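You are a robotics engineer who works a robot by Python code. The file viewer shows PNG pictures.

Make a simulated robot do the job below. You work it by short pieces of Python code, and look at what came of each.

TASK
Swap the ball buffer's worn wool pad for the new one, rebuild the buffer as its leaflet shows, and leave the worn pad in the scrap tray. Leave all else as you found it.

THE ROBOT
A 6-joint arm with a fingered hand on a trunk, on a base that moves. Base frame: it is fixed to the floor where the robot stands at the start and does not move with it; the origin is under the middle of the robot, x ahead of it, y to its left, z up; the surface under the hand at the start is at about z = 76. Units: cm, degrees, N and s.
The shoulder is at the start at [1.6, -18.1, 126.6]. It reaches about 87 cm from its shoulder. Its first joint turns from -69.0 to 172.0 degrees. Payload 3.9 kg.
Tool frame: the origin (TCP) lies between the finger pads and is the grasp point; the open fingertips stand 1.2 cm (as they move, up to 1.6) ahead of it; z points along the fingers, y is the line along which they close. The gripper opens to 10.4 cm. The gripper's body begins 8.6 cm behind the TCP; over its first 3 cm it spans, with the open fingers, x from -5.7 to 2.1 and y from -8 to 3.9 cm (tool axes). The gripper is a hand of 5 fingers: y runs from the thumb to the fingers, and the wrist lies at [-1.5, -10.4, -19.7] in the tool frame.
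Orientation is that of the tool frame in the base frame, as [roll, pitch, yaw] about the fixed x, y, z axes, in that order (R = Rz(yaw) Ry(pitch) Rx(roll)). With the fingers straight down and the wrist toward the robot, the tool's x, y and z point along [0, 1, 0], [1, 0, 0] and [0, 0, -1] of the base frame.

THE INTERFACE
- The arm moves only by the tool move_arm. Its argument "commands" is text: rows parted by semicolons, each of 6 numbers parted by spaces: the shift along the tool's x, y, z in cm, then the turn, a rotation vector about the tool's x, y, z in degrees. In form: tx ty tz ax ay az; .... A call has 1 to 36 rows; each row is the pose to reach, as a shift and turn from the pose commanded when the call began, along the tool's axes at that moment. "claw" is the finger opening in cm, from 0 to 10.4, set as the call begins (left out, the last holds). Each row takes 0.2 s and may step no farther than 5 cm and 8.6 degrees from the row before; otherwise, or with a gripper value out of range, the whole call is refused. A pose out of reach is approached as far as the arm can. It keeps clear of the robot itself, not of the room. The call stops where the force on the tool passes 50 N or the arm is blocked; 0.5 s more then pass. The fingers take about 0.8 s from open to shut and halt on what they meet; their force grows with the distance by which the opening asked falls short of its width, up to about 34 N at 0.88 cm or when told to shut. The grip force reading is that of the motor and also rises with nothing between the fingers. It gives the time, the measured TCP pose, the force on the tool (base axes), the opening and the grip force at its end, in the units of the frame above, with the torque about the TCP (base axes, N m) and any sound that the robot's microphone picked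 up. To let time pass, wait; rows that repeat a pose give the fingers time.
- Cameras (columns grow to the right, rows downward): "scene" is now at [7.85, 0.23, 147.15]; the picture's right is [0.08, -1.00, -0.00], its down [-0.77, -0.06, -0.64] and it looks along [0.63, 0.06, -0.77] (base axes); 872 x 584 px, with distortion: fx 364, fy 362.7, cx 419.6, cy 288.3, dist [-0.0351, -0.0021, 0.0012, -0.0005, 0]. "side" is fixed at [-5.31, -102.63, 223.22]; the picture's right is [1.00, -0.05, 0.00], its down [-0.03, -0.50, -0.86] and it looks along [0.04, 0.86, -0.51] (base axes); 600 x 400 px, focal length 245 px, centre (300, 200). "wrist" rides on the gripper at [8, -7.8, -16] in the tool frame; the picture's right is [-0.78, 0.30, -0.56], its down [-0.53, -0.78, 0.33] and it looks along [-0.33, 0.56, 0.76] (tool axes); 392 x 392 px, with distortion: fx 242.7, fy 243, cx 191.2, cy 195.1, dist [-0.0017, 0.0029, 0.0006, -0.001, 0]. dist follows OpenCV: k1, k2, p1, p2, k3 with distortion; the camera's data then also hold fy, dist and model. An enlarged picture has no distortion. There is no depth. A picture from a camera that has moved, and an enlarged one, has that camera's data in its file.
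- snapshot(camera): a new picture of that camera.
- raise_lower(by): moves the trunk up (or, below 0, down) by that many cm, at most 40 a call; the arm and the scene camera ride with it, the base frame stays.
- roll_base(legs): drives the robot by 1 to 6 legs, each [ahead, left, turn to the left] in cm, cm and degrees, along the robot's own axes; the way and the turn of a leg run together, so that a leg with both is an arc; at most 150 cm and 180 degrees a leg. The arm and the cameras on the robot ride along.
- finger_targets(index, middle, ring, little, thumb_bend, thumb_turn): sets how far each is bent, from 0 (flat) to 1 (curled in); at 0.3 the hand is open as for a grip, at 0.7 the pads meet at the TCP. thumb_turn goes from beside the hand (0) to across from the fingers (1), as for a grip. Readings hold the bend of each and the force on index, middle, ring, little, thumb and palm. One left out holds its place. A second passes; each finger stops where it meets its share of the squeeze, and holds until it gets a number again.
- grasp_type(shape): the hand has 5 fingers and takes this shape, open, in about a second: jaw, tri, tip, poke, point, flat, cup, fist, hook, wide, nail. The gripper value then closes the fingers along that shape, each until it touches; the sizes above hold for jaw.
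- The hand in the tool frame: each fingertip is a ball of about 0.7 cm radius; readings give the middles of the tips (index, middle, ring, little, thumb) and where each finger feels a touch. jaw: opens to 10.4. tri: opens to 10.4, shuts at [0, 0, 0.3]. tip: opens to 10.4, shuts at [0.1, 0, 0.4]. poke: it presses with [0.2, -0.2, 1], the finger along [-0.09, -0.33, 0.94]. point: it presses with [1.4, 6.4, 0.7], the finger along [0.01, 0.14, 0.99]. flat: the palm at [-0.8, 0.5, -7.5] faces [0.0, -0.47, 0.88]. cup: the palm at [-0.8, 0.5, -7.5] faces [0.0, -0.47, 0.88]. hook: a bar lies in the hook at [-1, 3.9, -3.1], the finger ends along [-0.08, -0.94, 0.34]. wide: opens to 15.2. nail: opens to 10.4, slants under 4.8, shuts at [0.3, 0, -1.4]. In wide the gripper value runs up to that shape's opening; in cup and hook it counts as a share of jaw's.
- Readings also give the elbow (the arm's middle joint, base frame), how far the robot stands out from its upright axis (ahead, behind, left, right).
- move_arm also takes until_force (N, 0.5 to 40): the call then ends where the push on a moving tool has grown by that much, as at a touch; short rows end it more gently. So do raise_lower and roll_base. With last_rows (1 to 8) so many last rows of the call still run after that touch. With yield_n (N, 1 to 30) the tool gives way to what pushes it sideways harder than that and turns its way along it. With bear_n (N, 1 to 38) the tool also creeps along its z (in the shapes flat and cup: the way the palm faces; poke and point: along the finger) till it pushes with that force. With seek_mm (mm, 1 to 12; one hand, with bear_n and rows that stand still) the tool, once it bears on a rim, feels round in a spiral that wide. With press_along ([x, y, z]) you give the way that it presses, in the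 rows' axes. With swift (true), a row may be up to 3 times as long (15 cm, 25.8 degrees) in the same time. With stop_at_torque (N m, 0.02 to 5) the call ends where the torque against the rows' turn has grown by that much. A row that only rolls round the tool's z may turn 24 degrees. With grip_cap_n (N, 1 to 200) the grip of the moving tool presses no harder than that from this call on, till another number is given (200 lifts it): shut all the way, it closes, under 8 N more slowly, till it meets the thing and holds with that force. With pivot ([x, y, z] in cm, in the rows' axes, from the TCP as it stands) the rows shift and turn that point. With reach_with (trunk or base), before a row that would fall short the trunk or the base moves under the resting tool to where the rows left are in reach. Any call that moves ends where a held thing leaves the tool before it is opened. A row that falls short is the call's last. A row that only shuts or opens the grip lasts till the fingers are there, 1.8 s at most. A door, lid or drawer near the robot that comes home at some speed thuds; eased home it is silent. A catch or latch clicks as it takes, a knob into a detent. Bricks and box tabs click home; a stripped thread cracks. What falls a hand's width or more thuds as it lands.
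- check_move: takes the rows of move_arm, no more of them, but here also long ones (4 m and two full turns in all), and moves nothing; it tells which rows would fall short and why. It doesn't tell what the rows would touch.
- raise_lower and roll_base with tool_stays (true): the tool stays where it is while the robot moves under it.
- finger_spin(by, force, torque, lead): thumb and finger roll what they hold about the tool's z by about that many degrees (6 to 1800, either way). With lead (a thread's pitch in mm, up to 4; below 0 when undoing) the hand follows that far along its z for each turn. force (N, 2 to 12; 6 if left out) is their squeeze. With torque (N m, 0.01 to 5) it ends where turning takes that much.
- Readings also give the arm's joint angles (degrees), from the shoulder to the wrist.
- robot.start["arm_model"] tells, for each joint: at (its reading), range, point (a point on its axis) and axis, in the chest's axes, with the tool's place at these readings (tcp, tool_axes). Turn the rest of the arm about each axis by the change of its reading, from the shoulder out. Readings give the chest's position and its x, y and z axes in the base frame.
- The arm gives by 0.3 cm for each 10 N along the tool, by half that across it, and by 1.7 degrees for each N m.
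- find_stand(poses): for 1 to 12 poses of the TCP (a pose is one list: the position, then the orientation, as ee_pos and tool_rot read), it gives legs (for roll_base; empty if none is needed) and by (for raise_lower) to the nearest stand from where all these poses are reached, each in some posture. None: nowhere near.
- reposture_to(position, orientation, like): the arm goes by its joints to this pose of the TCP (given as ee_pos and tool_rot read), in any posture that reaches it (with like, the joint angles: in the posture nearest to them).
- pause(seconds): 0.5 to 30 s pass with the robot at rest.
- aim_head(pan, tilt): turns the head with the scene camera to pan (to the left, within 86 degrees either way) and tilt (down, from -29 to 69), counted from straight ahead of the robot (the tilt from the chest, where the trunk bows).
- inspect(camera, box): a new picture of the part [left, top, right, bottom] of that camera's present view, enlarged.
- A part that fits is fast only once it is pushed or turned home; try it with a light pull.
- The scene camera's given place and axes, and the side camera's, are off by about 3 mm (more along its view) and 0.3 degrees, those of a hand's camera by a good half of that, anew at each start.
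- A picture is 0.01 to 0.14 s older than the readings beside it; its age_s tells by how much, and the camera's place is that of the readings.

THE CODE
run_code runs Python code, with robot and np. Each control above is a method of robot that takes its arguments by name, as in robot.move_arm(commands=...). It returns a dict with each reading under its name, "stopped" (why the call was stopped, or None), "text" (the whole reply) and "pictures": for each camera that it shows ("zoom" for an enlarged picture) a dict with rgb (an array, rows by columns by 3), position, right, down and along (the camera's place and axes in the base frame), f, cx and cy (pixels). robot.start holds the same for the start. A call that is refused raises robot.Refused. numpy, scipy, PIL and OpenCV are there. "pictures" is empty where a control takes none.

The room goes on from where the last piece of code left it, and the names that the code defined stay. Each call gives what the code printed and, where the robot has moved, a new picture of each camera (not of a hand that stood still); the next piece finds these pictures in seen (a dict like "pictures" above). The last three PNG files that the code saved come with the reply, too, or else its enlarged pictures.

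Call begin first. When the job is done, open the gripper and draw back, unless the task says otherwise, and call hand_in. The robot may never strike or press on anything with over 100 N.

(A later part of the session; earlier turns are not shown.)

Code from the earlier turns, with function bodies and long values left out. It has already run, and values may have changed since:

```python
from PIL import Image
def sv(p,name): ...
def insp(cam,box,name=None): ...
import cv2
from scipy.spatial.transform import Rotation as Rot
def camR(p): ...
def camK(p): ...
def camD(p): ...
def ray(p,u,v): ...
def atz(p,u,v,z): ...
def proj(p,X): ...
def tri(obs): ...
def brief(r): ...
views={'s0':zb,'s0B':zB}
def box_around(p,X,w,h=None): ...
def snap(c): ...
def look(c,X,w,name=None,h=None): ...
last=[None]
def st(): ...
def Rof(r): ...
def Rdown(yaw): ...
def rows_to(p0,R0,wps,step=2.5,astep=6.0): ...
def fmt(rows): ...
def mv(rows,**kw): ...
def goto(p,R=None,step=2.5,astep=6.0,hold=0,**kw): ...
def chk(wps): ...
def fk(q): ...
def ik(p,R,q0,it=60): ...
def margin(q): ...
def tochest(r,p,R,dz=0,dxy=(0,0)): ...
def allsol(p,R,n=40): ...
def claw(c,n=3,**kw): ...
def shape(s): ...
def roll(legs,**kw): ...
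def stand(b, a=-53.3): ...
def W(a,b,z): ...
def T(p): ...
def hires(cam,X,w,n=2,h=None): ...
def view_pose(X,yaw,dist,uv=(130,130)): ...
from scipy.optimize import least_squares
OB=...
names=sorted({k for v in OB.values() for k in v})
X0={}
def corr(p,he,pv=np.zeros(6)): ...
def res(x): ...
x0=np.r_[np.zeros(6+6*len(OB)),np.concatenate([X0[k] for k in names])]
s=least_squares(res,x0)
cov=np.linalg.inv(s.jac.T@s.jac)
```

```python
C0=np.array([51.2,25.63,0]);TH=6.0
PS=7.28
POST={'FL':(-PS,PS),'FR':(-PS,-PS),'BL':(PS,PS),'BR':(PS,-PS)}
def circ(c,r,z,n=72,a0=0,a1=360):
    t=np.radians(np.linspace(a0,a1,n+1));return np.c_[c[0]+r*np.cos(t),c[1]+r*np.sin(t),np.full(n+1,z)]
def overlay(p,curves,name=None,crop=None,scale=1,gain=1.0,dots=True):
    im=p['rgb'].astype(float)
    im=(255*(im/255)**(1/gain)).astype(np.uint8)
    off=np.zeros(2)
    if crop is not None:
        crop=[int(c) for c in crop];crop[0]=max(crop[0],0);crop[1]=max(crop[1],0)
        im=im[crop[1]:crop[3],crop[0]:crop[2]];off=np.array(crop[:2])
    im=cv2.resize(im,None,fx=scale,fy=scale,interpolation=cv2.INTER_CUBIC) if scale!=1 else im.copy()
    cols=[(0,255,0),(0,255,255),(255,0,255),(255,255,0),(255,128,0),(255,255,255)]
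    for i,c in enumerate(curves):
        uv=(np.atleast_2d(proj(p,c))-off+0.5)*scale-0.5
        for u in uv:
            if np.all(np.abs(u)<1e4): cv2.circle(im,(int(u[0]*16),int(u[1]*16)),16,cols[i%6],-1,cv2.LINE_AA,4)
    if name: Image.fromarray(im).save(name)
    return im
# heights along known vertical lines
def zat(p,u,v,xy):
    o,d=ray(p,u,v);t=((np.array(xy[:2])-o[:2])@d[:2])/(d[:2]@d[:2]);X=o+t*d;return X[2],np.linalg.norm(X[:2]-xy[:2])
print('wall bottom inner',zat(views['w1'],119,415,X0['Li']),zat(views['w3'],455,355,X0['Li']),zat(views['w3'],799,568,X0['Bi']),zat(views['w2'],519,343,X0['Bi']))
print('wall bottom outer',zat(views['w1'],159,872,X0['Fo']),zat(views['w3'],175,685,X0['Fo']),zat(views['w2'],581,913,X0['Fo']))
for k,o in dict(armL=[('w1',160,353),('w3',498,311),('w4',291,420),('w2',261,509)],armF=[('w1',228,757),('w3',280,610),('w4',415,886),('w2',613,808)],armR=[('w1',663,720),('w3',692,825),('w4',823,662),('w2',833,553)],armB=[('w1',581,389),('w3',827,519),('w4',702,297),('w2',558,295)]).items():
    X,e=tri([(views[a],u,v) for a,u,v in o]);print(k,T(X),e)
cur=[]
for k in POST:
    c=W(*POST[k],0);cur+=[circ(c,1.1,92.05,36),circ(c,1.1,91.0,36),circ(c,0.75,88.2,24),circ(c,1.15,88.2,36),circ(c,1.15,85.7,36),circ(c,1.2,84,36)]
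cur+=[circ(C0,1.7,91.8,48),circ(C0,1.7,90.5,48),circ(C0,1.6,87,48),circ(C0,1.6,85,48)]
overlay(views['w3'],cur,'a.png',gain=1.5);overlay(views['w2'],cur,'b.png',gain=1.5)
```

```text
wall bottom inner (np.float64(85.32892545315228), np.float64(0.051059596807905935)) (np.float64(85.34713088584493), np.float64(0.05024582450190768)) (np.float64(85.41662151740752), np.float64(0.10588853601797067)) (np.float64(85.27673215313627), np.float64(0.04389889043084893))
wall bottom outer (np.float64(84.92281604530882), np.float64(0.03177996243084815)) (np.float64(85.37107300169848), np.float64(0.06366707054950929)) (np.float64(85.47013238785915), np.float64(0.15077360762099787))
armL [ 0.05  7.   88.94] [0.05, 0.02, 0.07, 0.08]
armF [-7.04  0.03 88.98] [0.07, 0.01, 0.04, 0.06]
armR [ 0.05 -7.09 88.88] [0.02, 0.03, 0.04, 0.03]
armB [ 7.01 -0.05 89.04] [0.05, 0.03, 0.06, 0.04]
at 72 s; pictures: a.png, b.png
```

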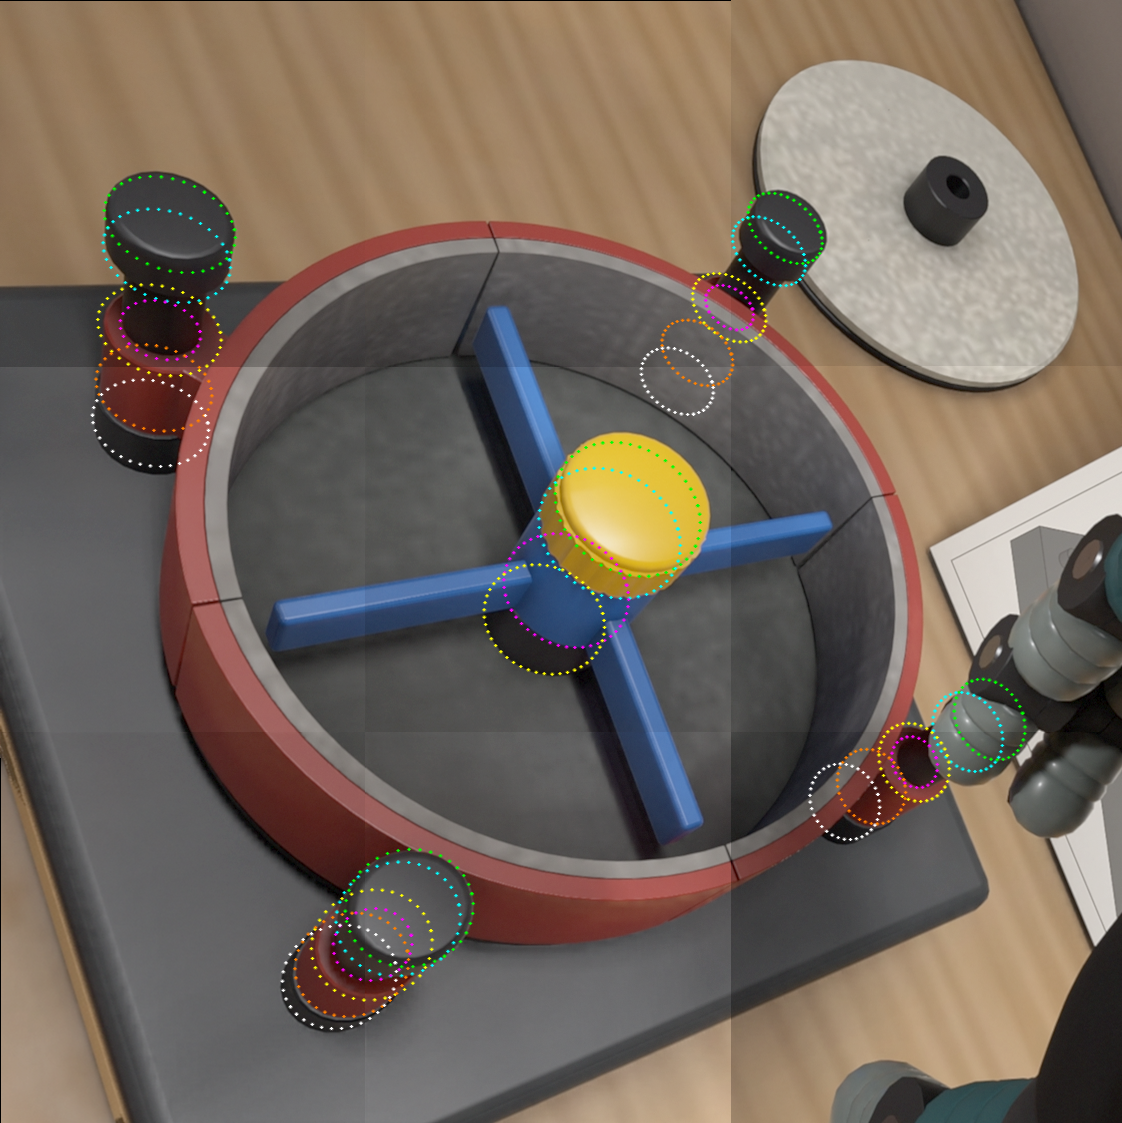

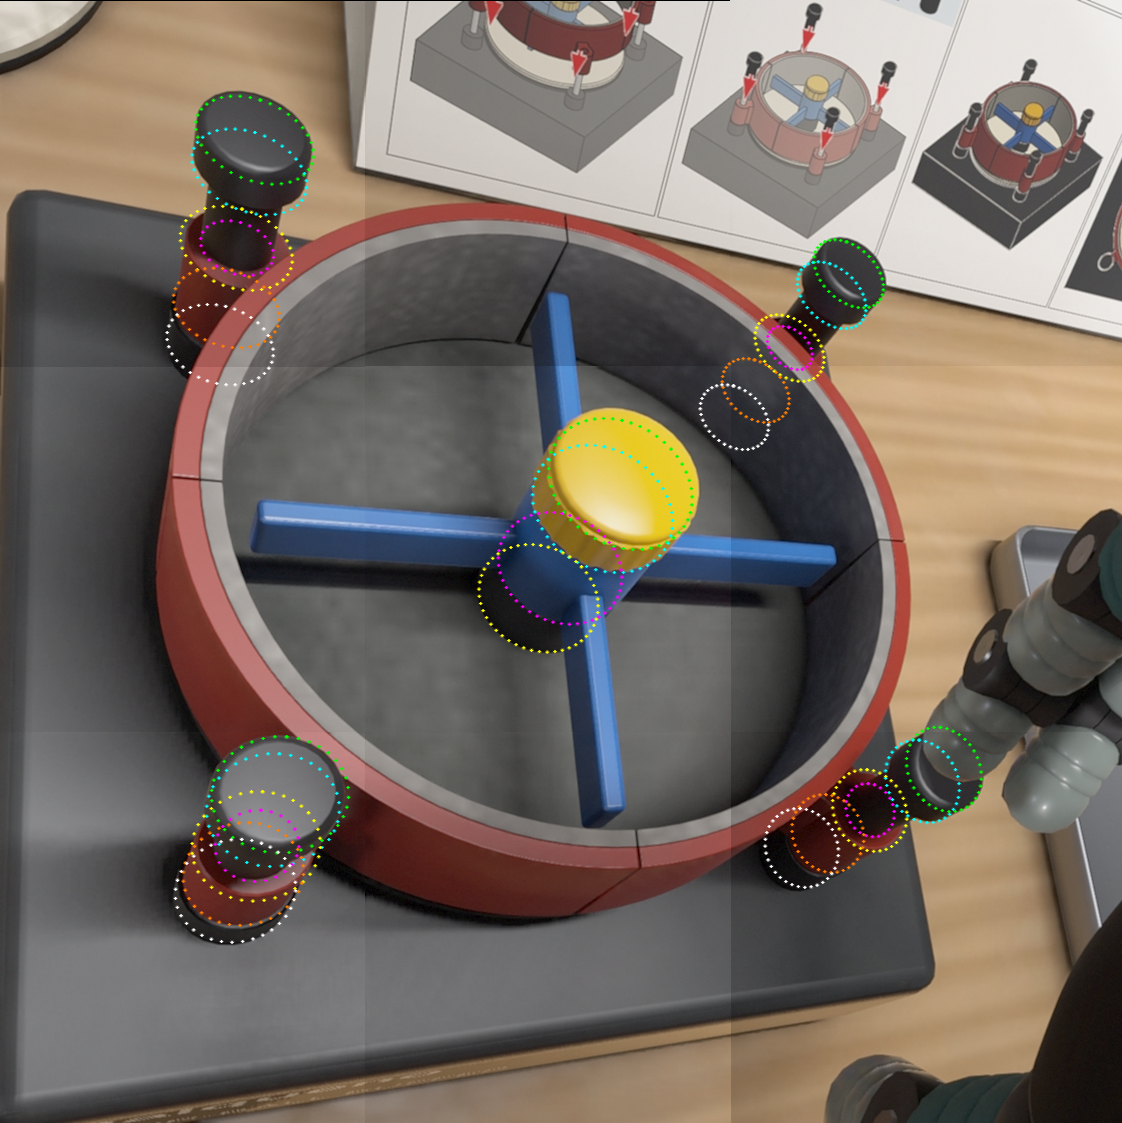

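```python
r=goto(W(-PS,PS,97),Rdown(100),hold=3); print(r['pictures'].keys())
L=[]
def rec(r):
    p=r['pictures']['wrist'] if 'wrist' in r['pictures'] else snap('wrist'); L.append((np.array(r['ee_pos']),Rof(r),np.array(p['position']),camR(p)))
rec(r)
for d in ([0.3,0,0],[0,0.3,0],[0,0,0.3],[-0.3,0,0],[0,-0.3,0],[0,0,-0.3],[1,0,0],[-1,0,0],[0,1,0],[0,-1,0],[0,0,1],[0,0,-1],[0.1,0,0],[0,0.1,0],[0,0,0]):
    r=mv([np.r_[d,0,0,0]]*4);rec(r)
    a,b=L[-2],L[-1];print(d,'ee',a[1].T@(b[0]-a[0]),'cam',a[1].T@(b[2]-a[2]),'rot ee',Rot.from_matrix(a[1].T@b[1]).as_rotvec(degrees=True),'rot cam',a[1].T@Rot.from_matrix(b[3]@a[3].T).as_rotvec(degrees=True))
```

```text
dict_keys([])
[0.3, 0, 0] ee [0.41 0.17 0.06] cam [ 0.27  0.06 -0.02] rot ee [0.  0.  0.1] rot cam [0.   0.01 0.06]
[0, 0.3, 0] ee [-0.07  0.17  0.07] cam [0.02 0.23 0.14] rot ee [-0.  -0.1  0. ] rot cam [-0.07 -0.12 -0.01]
[0, 0, 0.3] ee [-0.05  0.09  0.17] cam [0.1  0.11 0.02] rot ee [ 0.   0.1 -0. ] rot cam [0.01 0.09 0.11]
[-0.3, 0, 0] ee [-0.25  0.05 -0.06] cam [-0.26  0.03  0.15] rot ee [-0.  -0.1  0. ] rot cam [-0.04 -0.15 -0.1 ]
[0, -0.3, 0] ee [ 0.05 -0.38  0.04] cam [-0.04 -0.22 -0.04] rot ee [0. 0. 0.] rot cam [0.08 0.13 0.02]
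[0, 0, -0.3] ee [ 0.03  0.18 -0.19] cam [-0.04 -0.03 -0.18] rot ee [ 0.   0.1 -0. ] rot cam [-0.1   0.03 -0.04]
[1, 0, 0] ee [ 0.89 -0.14 -0.13] cam [ 0.96  0.   -0.09] rot ee [0. 0. 0.] rot cam [ 0.03 -0.08  0.01]
[-1, 0, 0] ee [-1.01  0.13 -0.06] cam [-0.95  0.01  0.07] rot ee [-0.  -0.1  0. ] rot cam [-0.13 -0.04  0.05]
[0, 1, 0] ee [ 0.05  0.94 -0.02] cam [ 0.03  1.02 -0.11] rot ee [-0.   0.2 -0. ] rot cam [ 0.19  0.02 -0.07]
[0, -1, 0] ee [ 0.08 -1.08  0.05] cam [-0.1  -1.03 -0.02] rot ee [-0.2 -0.1  0. ] rot cam [-0.08  0.09  0.11]
[0, 0, 1] ee [-0.02  0.04  0.97] cam [0.02 0.06 0.97] rot ee [0. 0. 0.] rot cam [ 0.04 -0.03 -0.11]
[0, 0, -1] ee [ 0.07 -0.1  -0.94] cam [ 0.07 -0.16 -0.89] rot ee [ 0.   0.1 -0. ] rot cam [-0.03 -0.07 -0.03]
[0.1, 0, 0] ee [0.04 0.09 0.15] cam [-0.02  0.09 -0.01] rot ee [-0.  -0.1  0. ] rot cam [0.05 0.04 0.11]
[0, 0.1, 0] ee [ 0.08  0.07 -0.29] cam [ 0.07  0.13 -0.13] rot ee [ 0.   0.1 -0. ] rot cam [ 0.07  0.08 -0.03]
[0, 0, 0] ee [0. 0. 0.] cam [0. 0. 0.] rot ee [-0.  -0.1  0. ] rot cam [-0. -0. -0.]
at 87 s; pictures: scene, wrist, side
```

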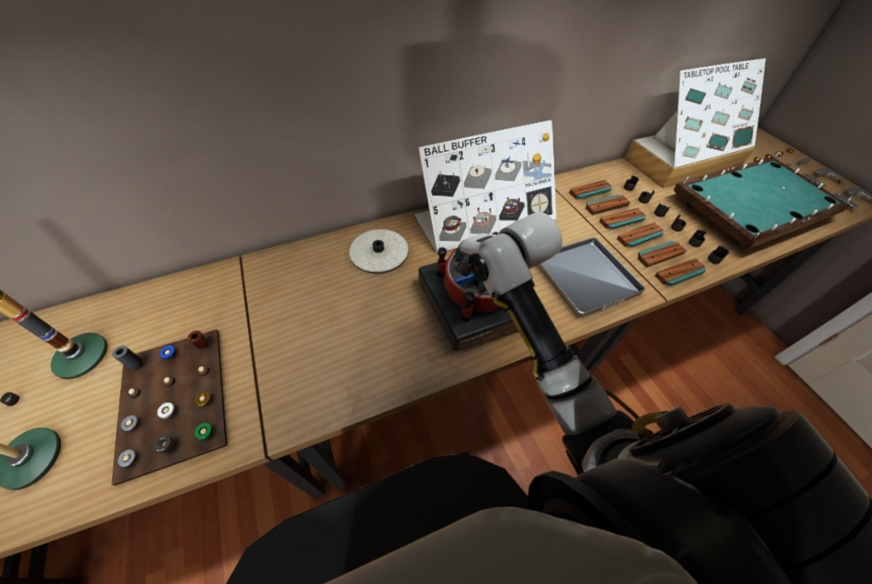

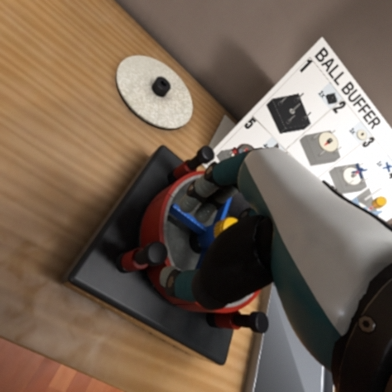

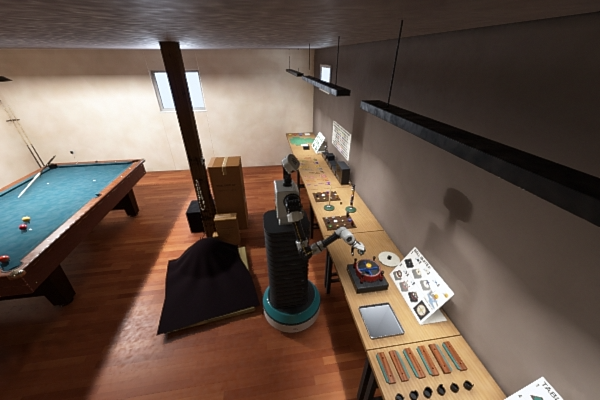

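```python
CT=np.mean([a[1].T@(a[2]-a[0]) for a in L],0); RT=Rot.from_matrix([a[1].T@a[3] for a in L]).mean().as_matrix(); print(CT)
def pose():
    r=last[0];p=snap('wrist');Rc=camR(p)@RT.T
    R=Rot.from_matrix([Rc,Rof(r)]).mean().as_matrix()
    return 0.55*np.array(r['ee_pos'])+0.45*(np.array(p['position'])-R@CT),R
def fine(p,R,tol=0.1,n=3,**kw):
    for i in range(n):
        pc,Rc=pose();e=np.array(p)-pc;er=Rot.from_matrix(Rc.T@R).as_rotvec(degrees=True)
        if np.linalg.norm(e)<tol and np.linalg.norm(er)<0.3: break
        rows=rows_to(pc,Rc,[(p,R)],1.0,3);r=mv(rows+[rows[-1]]*2,**kw)
        if r['stopped']: print('STOP',r['stopped']);break
    return last[0]
def dz(d,step=0.4,hold=0,**kw):
    R=Rof(last[0]);n=max(1,int(np.ceil(abs(d)/step-1e-6)))
    rows=[np.r_[R.T@[0,0,d*i/n],0,0,0] for i in range(1,n+1)];r=mv(rows+[rows[-1]]*hold,**kw)
    if r['stopped']: print('STOP',r['stopped'])
    return r
def wv(name=None,X=None,w=130,n=1):
    X=np.array(last[0]['ee_pos'])-[0,0,1] if X is None else X
    p=hires('wrist',X,w,n)
    if name: sv(p,name)
    return p
def both(name,X=None,ww=130,ws=70,gain=1.3):
    X=np.array(last[0]['ee_pos'])-[0,0,1] if X is None else X
    a=hires('wrist',X,ww,2);b=hires('scene',X,ws*1.5,1)
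    ia=cv2.resize(a['rgb'],(700,700),interpolation=cv2.INTER_AREA);ib=cv2.resize(b['rgb'],(int(700*b['rgb'].shape[1]/b['rgb'].shape[0]),700));c=ib.shape[1]//2;ib=ib[:,c-350:c+350]
    im=np.hstack([ia,ib]);Image.fromarray((255*(im/255.)**(1/gain)).astype(np.uint8)).save(name);return a,b
YC=100
Rc=Rdown(YC);ZC=91.95
tgt=W(*POST['FL'],ZC)-Rc@[0,0.05,0]
fine(tgt+[0,0,2.5],Rc); r=dz(-2.5,0.5,until_force=4); r=fine(tgt,Rc); brief(r)
both('a.png')
r=claw(0,6,grip_cap_n=18); print(r['text'])
both('b.png')
```

```text
[  8.02  -7.61 -16.07]
t 93.4 stop None pos [43.2, 32.0, 91.95] rot [179.9, -0.5, 100.3] F [-0.6, -0.2, -0.6] T [0.0, -0.04, 0.02] gap 4.4 ff [0.1, 0.1, 0.1, 0.0, 0.1, 0.1]
t: 96.1
ee_pos: [43.2, 32.09, 91.95]
tool_rot: [179.9, -0.5, 100.3]
ft_force: [-2.8, -0.6, -0.9]
mean force: [-1.15, -0.14, -0.02]
ft_torque: [0.0, 0.01, -0.01]
finger_gap: 1.22
finger_force: 18.0
shape: tri
bend: [0.66, 0.67, 1.0, 1.0, 0.63, 1.0]
finger forces: [8.2, 7.4, 0.0, 0.0, 17.2, 0.0]
fingertips: [[0.91, 1.16, 0.34], [-0.99, 1.27, 0.33], [-2.47, -0.6, -6.55], [-3.68, -0.54, -7.01], [-0.03, -1.64, 0.36]]
touch: [[0.7, 0.91, 0.32], [-0.58, 0.74, 0.53], -, -, [0.0, -1.08, 0.31]]
joint angles: [3.0, 20.6, 0.0, 108.4, 20.6, -72.9, 2.7]
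elbow: [2.79, 29.51, 103.93]
joints allow a turn about the tool's z of: [120.0, -100.0]
trunk travel left (down, up): [-44.9, 0.8]
robot x, y, heading: [-5.72, 58.08, 6.2]
stands out: [51.3, 28.6, 28.4, 37.8]
chest position: [-8.9, 57.62, 134.55]
chest axes: [[0.9942, 0.1077, -0.0003], [-0.1077, 0.9942, 0.0029], [0.0006, -0.0028, 1.0]]
head pan, tilt: [-22.0, 52.0]
at 96 s; pictures: scene, wrist, side, a.png, b.png
```

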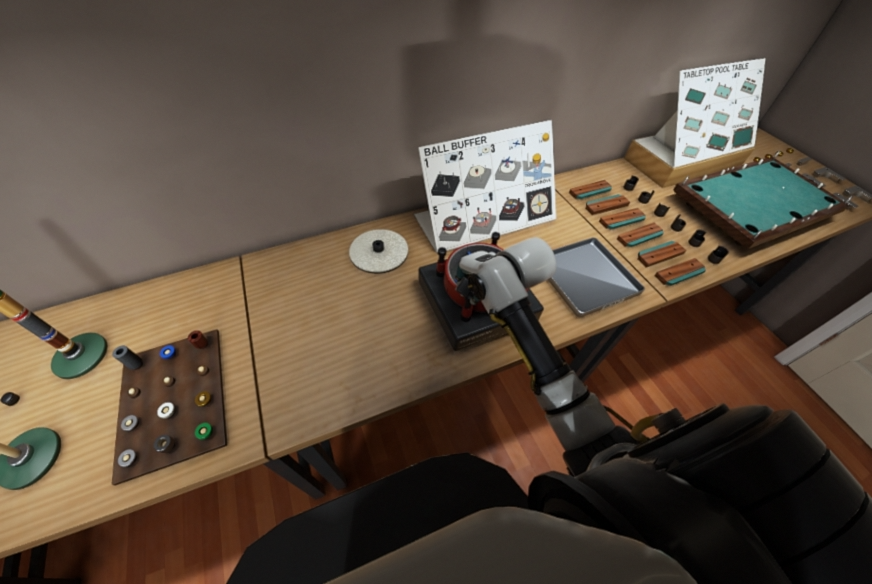

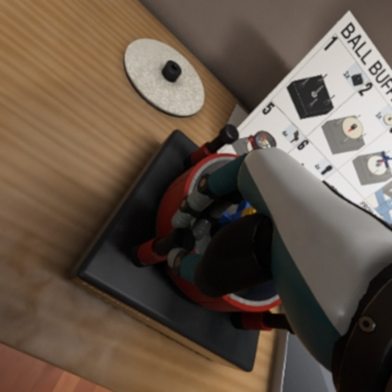

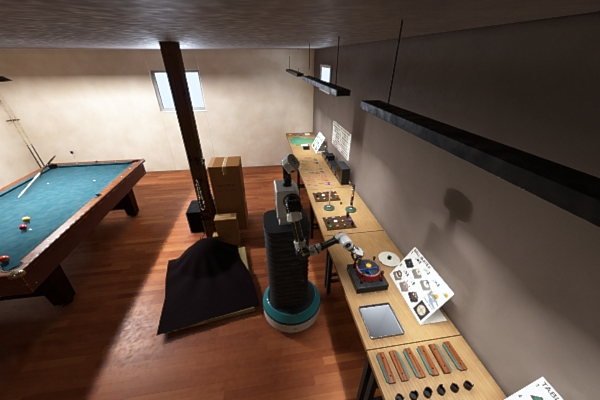

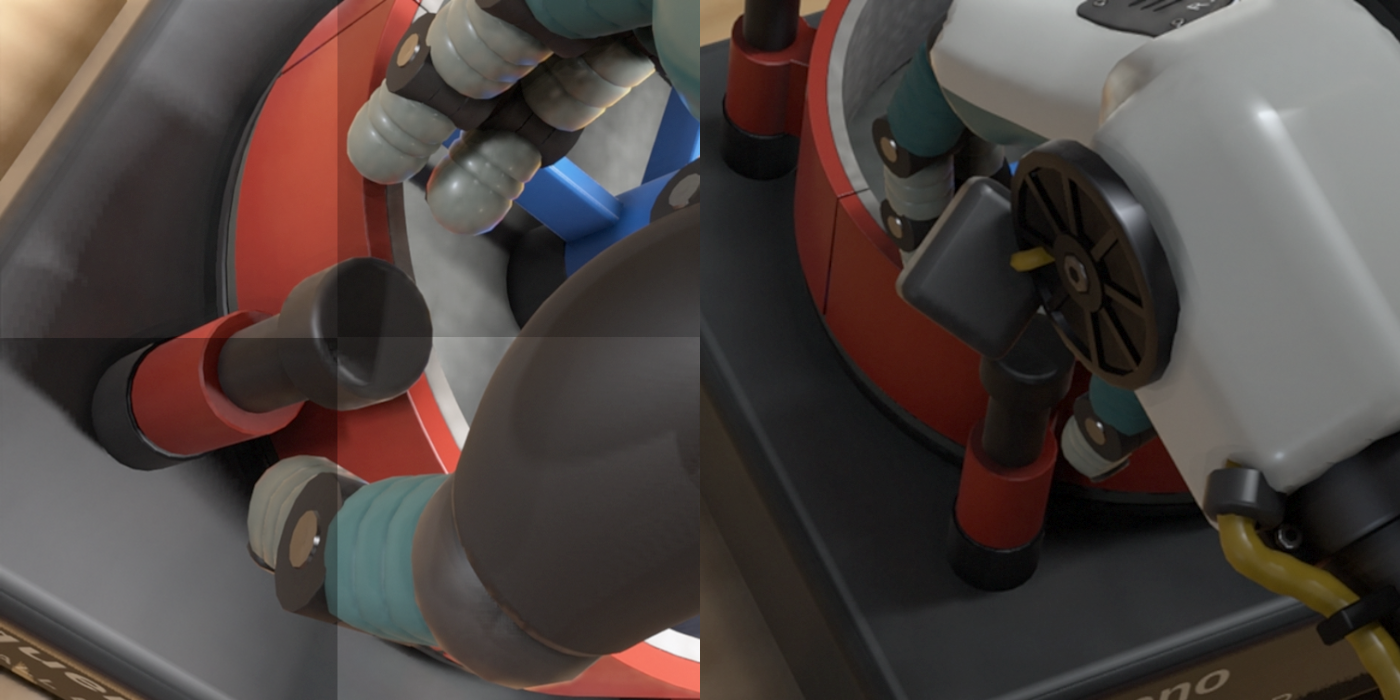

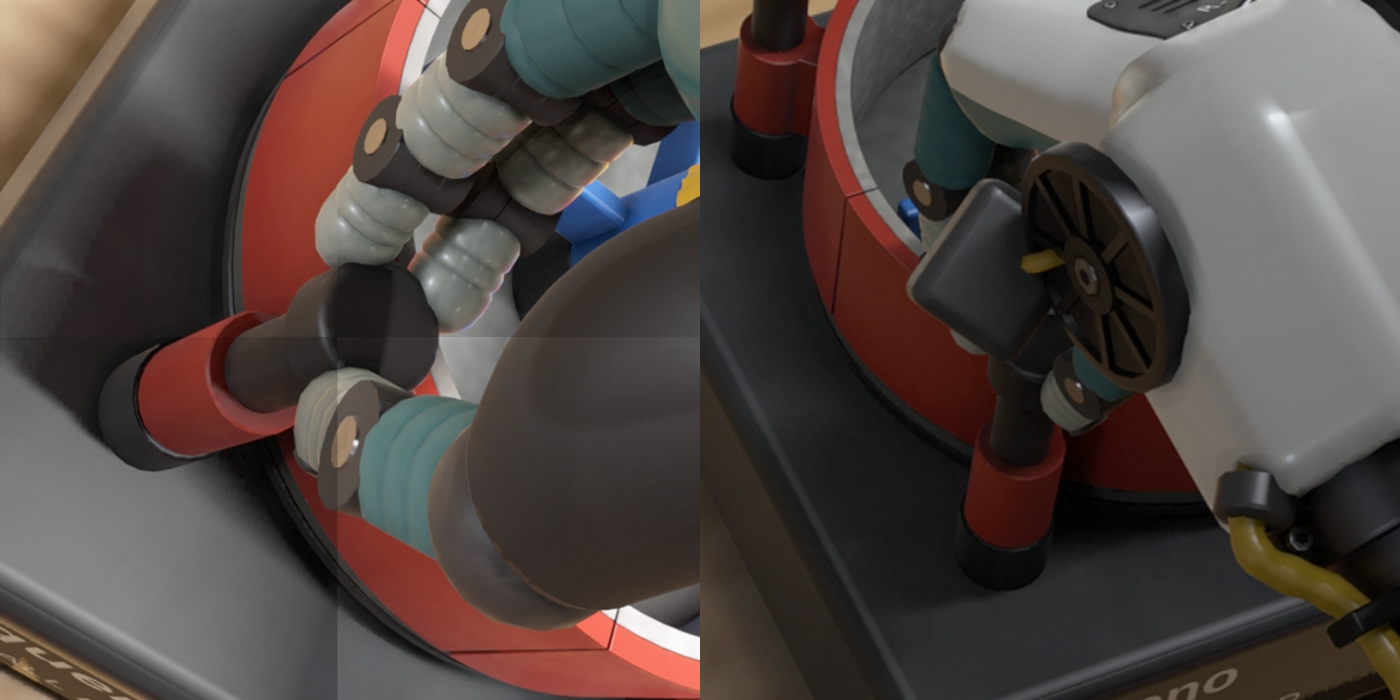

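```python
SEAT={}
SEAT['capFL']=pose()
for i in range(5):
    r=dz(0.25,0.125,hold=2,until_force=16); print(r['ee_pos'],r['ft_force'],r.get('mean force'),r['finger_gap'],r['finger forces'],r.get('sound'))
    if r['stopped']: break
print(r['text'])
both('a.png')
```

```text
[43.23, 32.1, 91.99] [-2.9, -1.2, -4.0] [-3.34, -0.63, -3.65] 1.21 [7.2, 6.6, 0.1, 0.0, 16.9, 0.0] None
[43.13, 31.98, 92.72] [-2.6, -0.2, -0.2] [-1.55, -0.63, 0.29] 1.21 [8.4, 7.4, 0.0, 0.0, 17.0, 0.0] None
[43.06, 32.01, 92.68] [-2.3, 0.5, -1.3] [-1.85, 0.34, -0.4] 1.19 [8.4, 7.1, 0.0, 0.0, 16.9, 0.0] None
[43.2, 32.02, 93.01] [-2.3, 0.7, 0.0] [-1.8, 1.02, -1.08] 1.19 [8.6, 7.0, 0.0, 0.0, 16.9, 0.0] None
[43.23, 32.03, 93.45] [-2.0, -1.6, -0.4] [-1.47, -0.72, -0.75] 1.29 [10.0, 8.5, 0.0, 0.0, 18.1, 0.1] None
t: 101.2
ee_pos: [43.23, 32.03, 93.45]
tool_rot: [179.8, -0.5, 100.3]
ft_force: [-2.0, -1.6, -0.4]
mean force: [-1.47, -0.72, -0.75]
ft_torque: [-0.04, 0.02, -0.02]
finger_gap: 1.29
finger_force: 18.2
shape: tri
bend: [0.66, 0.67, 1.0, 1.0, 0.63, 1.0]
finger forces: [10.0, 8.5, 0.0, 0.0, 18.1, 0.1]
fingertips: [[0.91, 1.16, 0.34], [-0.94, 1.21, 0.29], [-2.44, -0.44, -6.62], [-3.68, -0.54, -7.01], [0.07, -1.63, 0.31]]
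touch: [[0.59, 0.87, 0.4], [-0.65, 0.81, 0.51], -, -, [0.06, -1.08, 0.32]]
joint angles: [3.6, 21.4, 0.0, 110.1, 21.1, -75.1, 3.6]
elbow: [3.16, 28.8, 103.83]
joints allow a turn about the tool's z of: [120.0, -100.0]
trunk travel left (down, up): [-44.9, 0.8]
robot x, y, heading: [-5.72, 58.07, 6.2]
stands out: [51.4, 28.6, 28.4, 37.8]
chest position: [-8.86, 57.61, 134.55]
chest axes: [[0.9942, 0.1077, -0.0005], [-0.1077, 0.9942, 0.003], [0.0009, -0.0029, 1.0]]
head pan, tilt: [-22.0, 52.0]
at 101 s; pictures: scene, wrist, side, a.png
```

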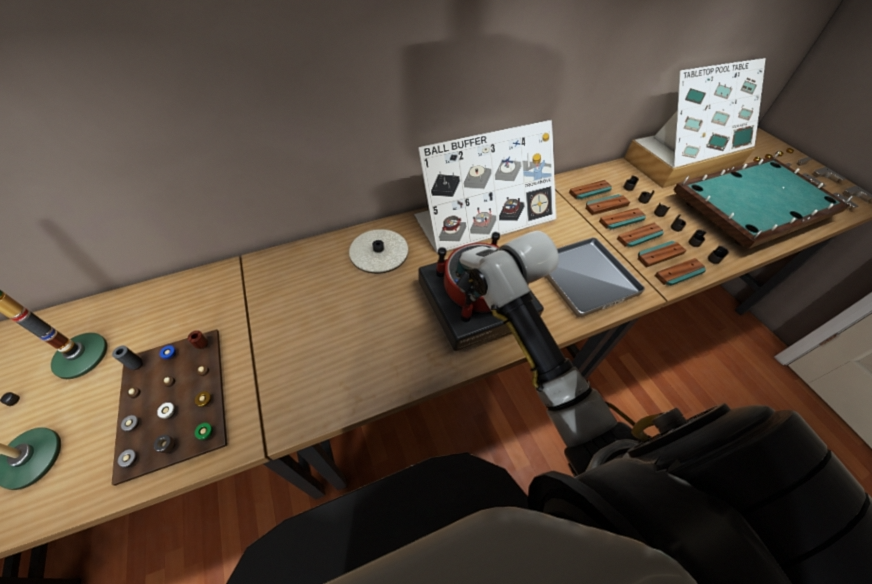

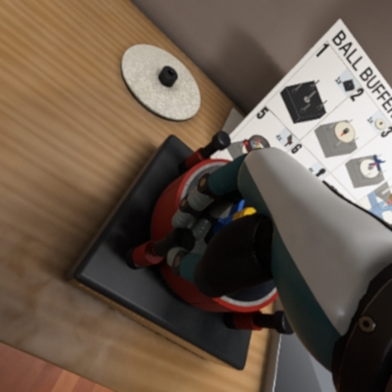

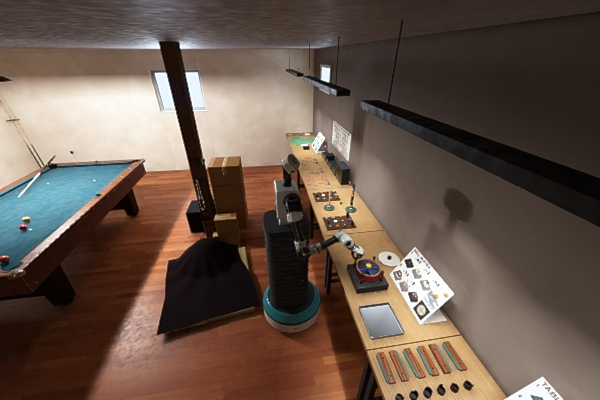

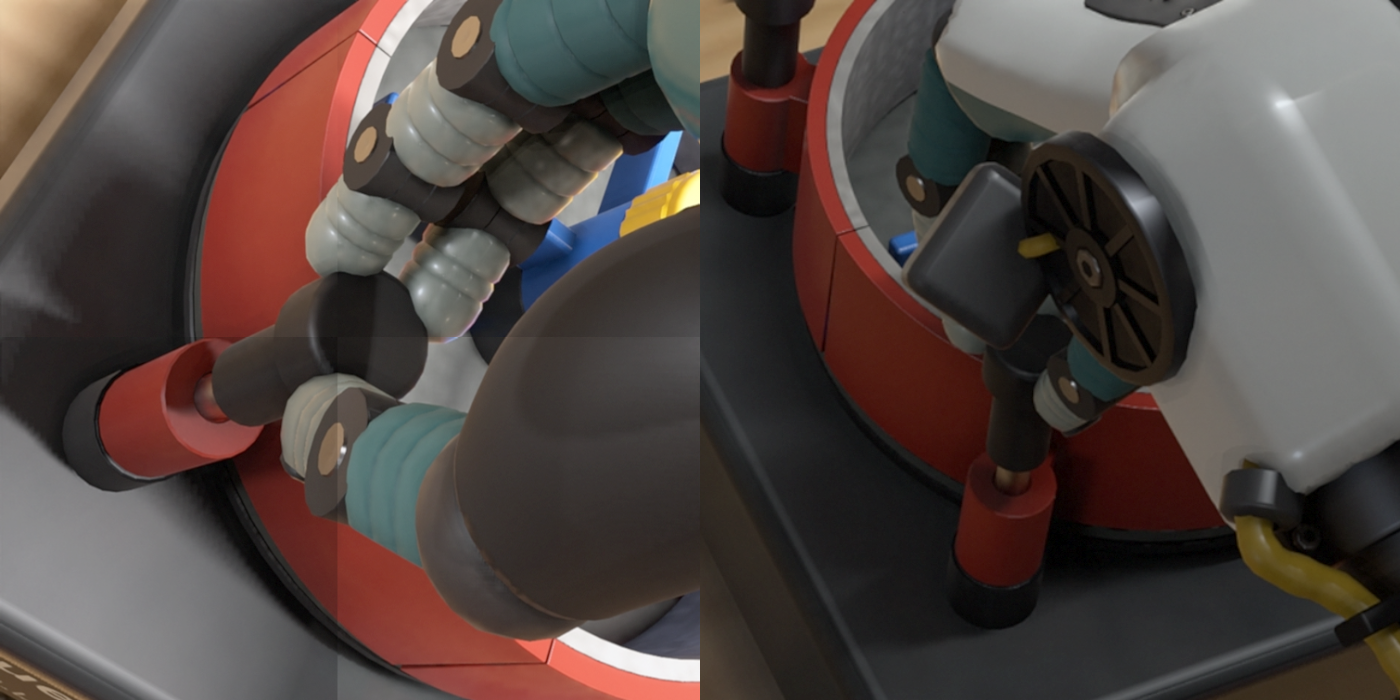

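```python
r=dz(4.0,0.5,hold=2,until_force=8); brief(r); print(r['fingertips'])
a,b=both('a.png',X=np.array(r['ee_pos'])-[0,0,4],ww=130)
pc,Rc_=pose()
def tcirc(c,r_,z,n=36,P=None):
    pc,R=P; t=np.radians(np.linspace(0,360,n+1)); return (R@np.c_[c[0]+r_*np.cos(t),c[1]+r_*np.sin(t),np.full(n+1,z)].T).T+pc
c=W(*POST['FL'],0)
overlay(a,[tcirc((0,0.05),1.1,-0.25,P=(pc,Rc_)),tcirc((0,0.05),0.7,3.8,P=(pc,Rc_)),circ(c,0.35,90.5,24),circ(c,0.35,88.1,24),circ(c,1.05,88.1,36)],'b.png',gain=1.5,scale=1.3)
```

```text
t 103.4 stop None pos [43.22, 31.99, 97.32] rot [179.8, -0.5, 100.3] F [-0.5, 1.2, 0.1] T [0.01, 0.01, -0.02] gap 1.29 ff [10.2, 8.7, 0.0, 0.0, 17.4, 0.0]
[[0.87, 1.33, 0.45], [-0.94, 1.21, 0.29], [-2.44, -0.44, -6.62], [-3.68, -0.54, -7.01], [-0.05, -1.48, 0.36]]
at 103 s; pictures: scene, wrist, side, a.png, b.png
```

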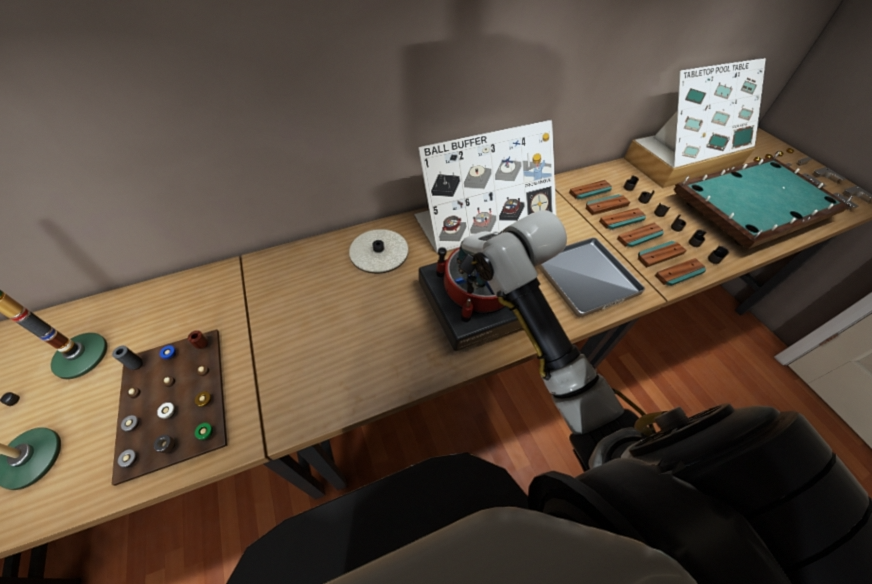

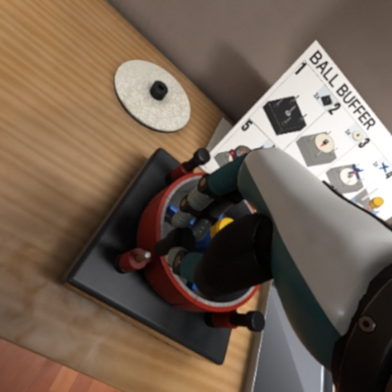

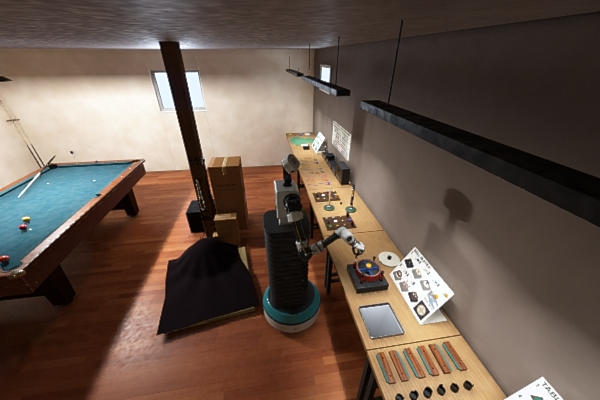

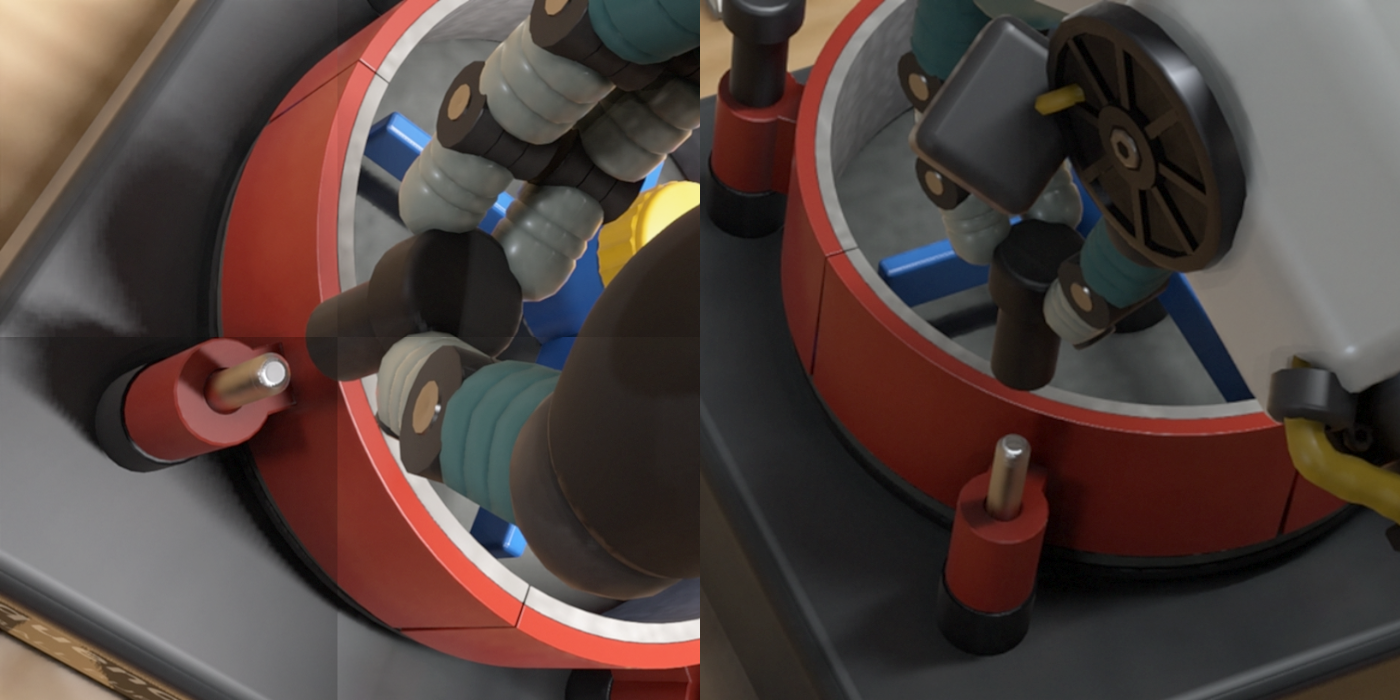

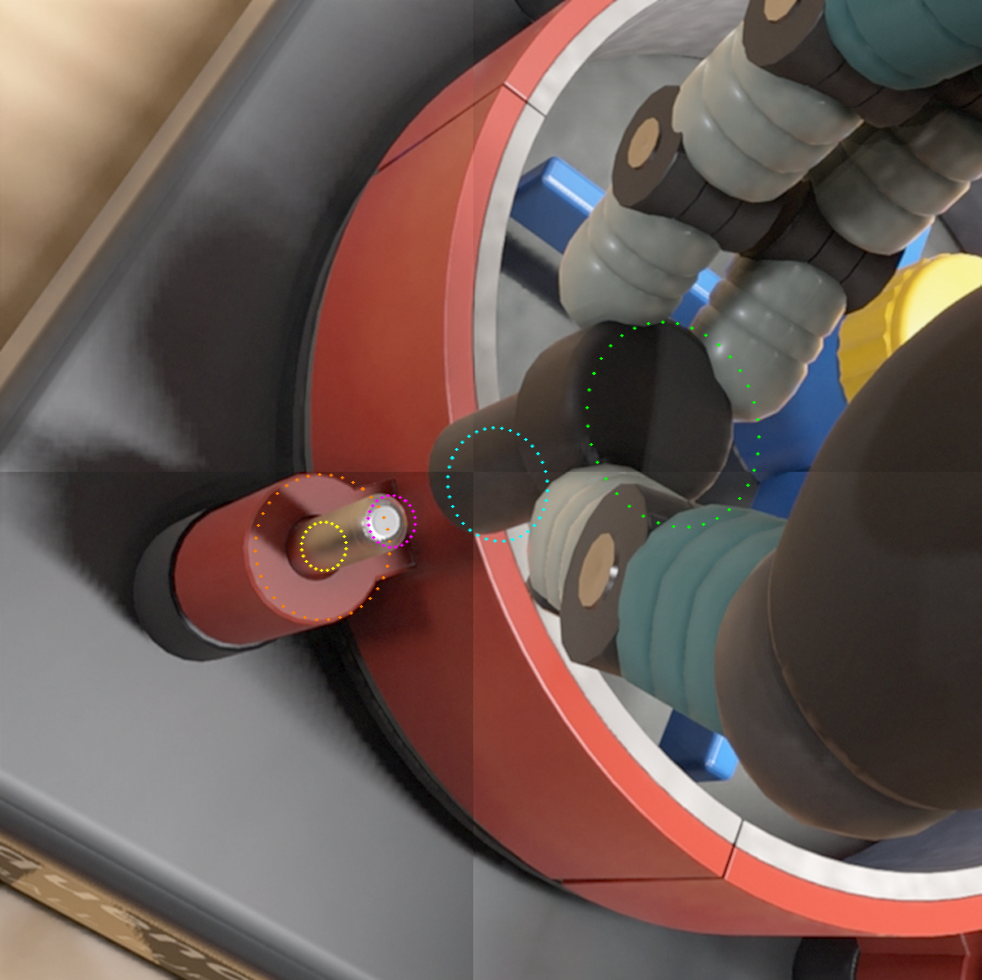

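```python
r=goto(W(-PS,PS+8,100),Rc)
sd=insp('side',[240,210,420,350],'a.png')
sc=snap('scene')
for n,(u,v) in dict(tFL=(267,458),tBL=(241,257),tFR=(666,301),pad=(379,251),baseFL=(455,349),baseFR=(541,316),board=(227,444),board2=(218,331)).items(): print(n,T(atz(sc,u,v,76.2)))
print(last[0]['robot x, y, heading'])
```

```text
tFL [-19.47  57.82  76.2 ]
tBL [40.48 57.65 76.2 ]
tFR [-19.24 -47.75  76.2 ]
pad [27.37 18.79 76.2 ]
baseFL [-10.93  11.78  76.2 ]
baseFR [-10.55 -13.1   76.2 ]
board [-13.66  65.3   76.2 ]
board2 [15.97 65.44 76.2 ]
[-5.72, 58.08, 6.2]
at 105 s; pictures: scene, wrist, side, a.png
```

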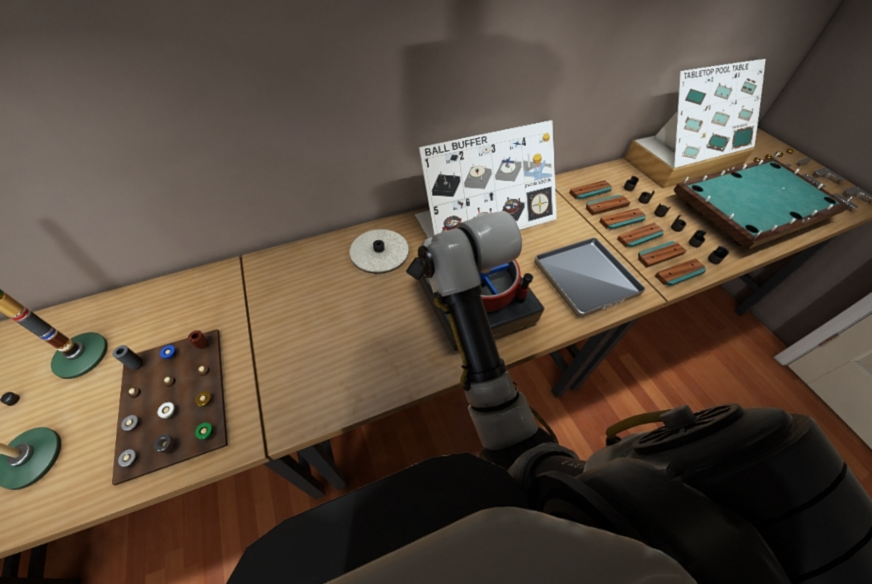

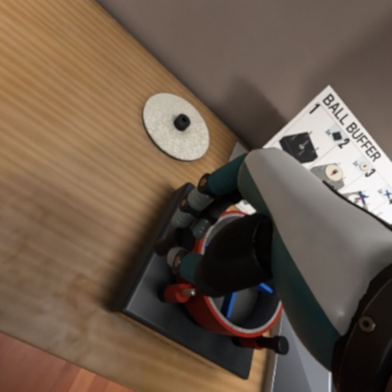

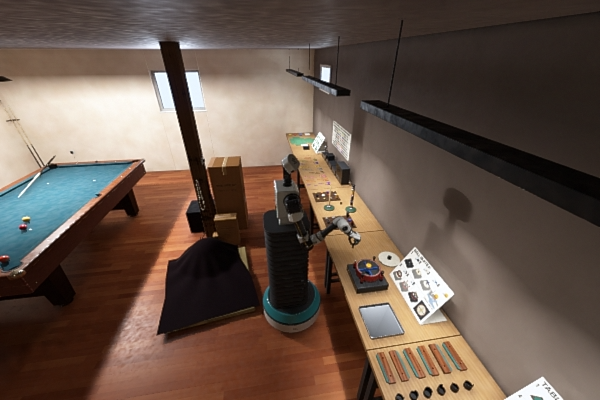

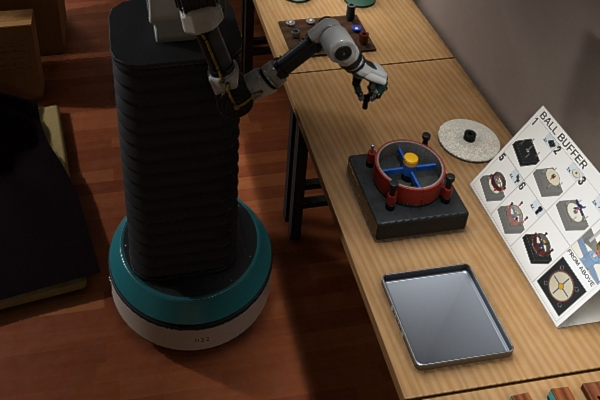

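```python
r=robot.raise_lower(by=-5,tool_stays=True); last[0]=r; brief(r)
def robot_ab():
    x,y,h=last[0]['robot x, y, heading']; return T([x,y,0])[:2]
def stand(b,a=-53.3):
    r=last[0]; x,y,h=r['robot x, y, heading']; Tg=W(a,b,0)
    d=Rot.from_euler('z',-h,degrees=True).apply([Tg[0]-x,Tg[1]-y,0])
    if np.linalg.norm(d)<2.0: return r
    return roll([[float(d[0]),float(d[1]),float(TH-h)]])
PARK={'capFL':(10,50),'capFR':(10,44),'capBL':(10,38),'capBR':(10,32)}
r=stand(68); brief(r)
r=goto(W(*PARK['capFL'],86),Rc); r=goto(W(*PARK['capFL'],81.6),Rc,step=1.2); r=fine(W(*PARK['capFL'],81.3),Rc); brief(r); print(r['joint angles'])
r=dz(-2.2,0.1,until_force=2.5); brief(r)
r=st(); print(r['text'])
both('a.png',X=np.array(r['ee_pos'])-[0,0,2],ww=110)
```

```text
t 106.7 stop None pos [42.48, 40.17, 100.22] rot [180.0, 0.2, 100.2] F [0.2, 0.0, -0.5] T [-0.04, -0.01, -0.01] gap 1.29 ff [10.4, 8.9, 0.1, 0.0, 17.3, 0.0]
t 109.3 stop None pos [39.26, 69.29, 100.11] rot [180.0, 0.1, 99.7] F [0.6, -0.7, -0.4] T [-0.05, -0.01, 0.01] gap 1.29 ff [10.4, 9.2, 0.1, 0.0, 16.1, 0.0]
t 116.1 stop None pos [55.91, 76.27, 81.34] rot [-179.7, -0.1, 100.2] F [-0.9, 0.8, -0.3] T [0.02, -0.01, 0.0] gap 1.3 ff [10.6, 8.3, 0.0, 0.0, 16.4, 0.0]
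[35.3, -4.6, 0.0, 55.5, -2.2, -53.4, -2.5]
STOP stopped in row 15: the force on the tool changed by as much as was asked; the commanded pose now lies on the row's line, as far along as the tool got
t 119.7 stop stopped in row 15: the force on the tool changed by as much as was asked; the commanded pose now lies on the row's line, as far along as the tool got pos [55.92, 76.35, 80.15] rot [-179.7, -0.2, 100.2] F [-0.6, -0.7, -0.2] T [0.0, 0.02, 0.0] gap 1.31 ff [10.3, 9.6, 0.1, 0.0, 16.7, 0.0]
t: 120.2
ee_pos: [55.91, 76.37, 80.15]
tool_rot: [-179.7, -0.2, 100.2]
ft_force: [-0.8, -0.6, 0.5]
mean force: [-0.16, -0.08, -0.05]
ft_torque: [0.03, -0.05, 0.02]
finger_gap: 1.31
finger_force: 17.9
shape: tri
bend: [0.66, 0.67, 1.0, 1.0, 0.64, 1.0]
finger forces: [10.3, 9.5, 0.0, 0.1, 16.7, 0.0]
fingertips: [[0.8, 1.18, 0.38], [-0.94, 1.21, 0.29], [-2.44, -0.44, -6.62], [-3.68, -0.54, -7.01], [-0.01, -1.62, 0.27]]
touch: [[0.55, 0.96, 0.36], [-0.64, 0.81, 0.52], -, -, [-0.04, -1.03, 0.33]]
joint angles: [35.7, -4.5, 0.0, 52.5, -2.3, -50.9, -2.3]
elbow: [15.05, 74.96, 104.38]
trunk travel left (down, up): [-40.0, 5.8]
robot x, y, heading: [-9.17, 88.17, 5.8]
stands out: [68.9, 28.7, 28.4, 28.4]
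chest position: [-11.47, 87.44, 129.69]
chest axes: [[0.995, 0.0988, -0.0114], [-0.0988, 0.9951, 0.0018], [0.0116, -0.0007, 0.9999]]
head pan, tilt: [-22.0, 52.0]
at 120 s; pictures: scene, wrist, side, a.png
```

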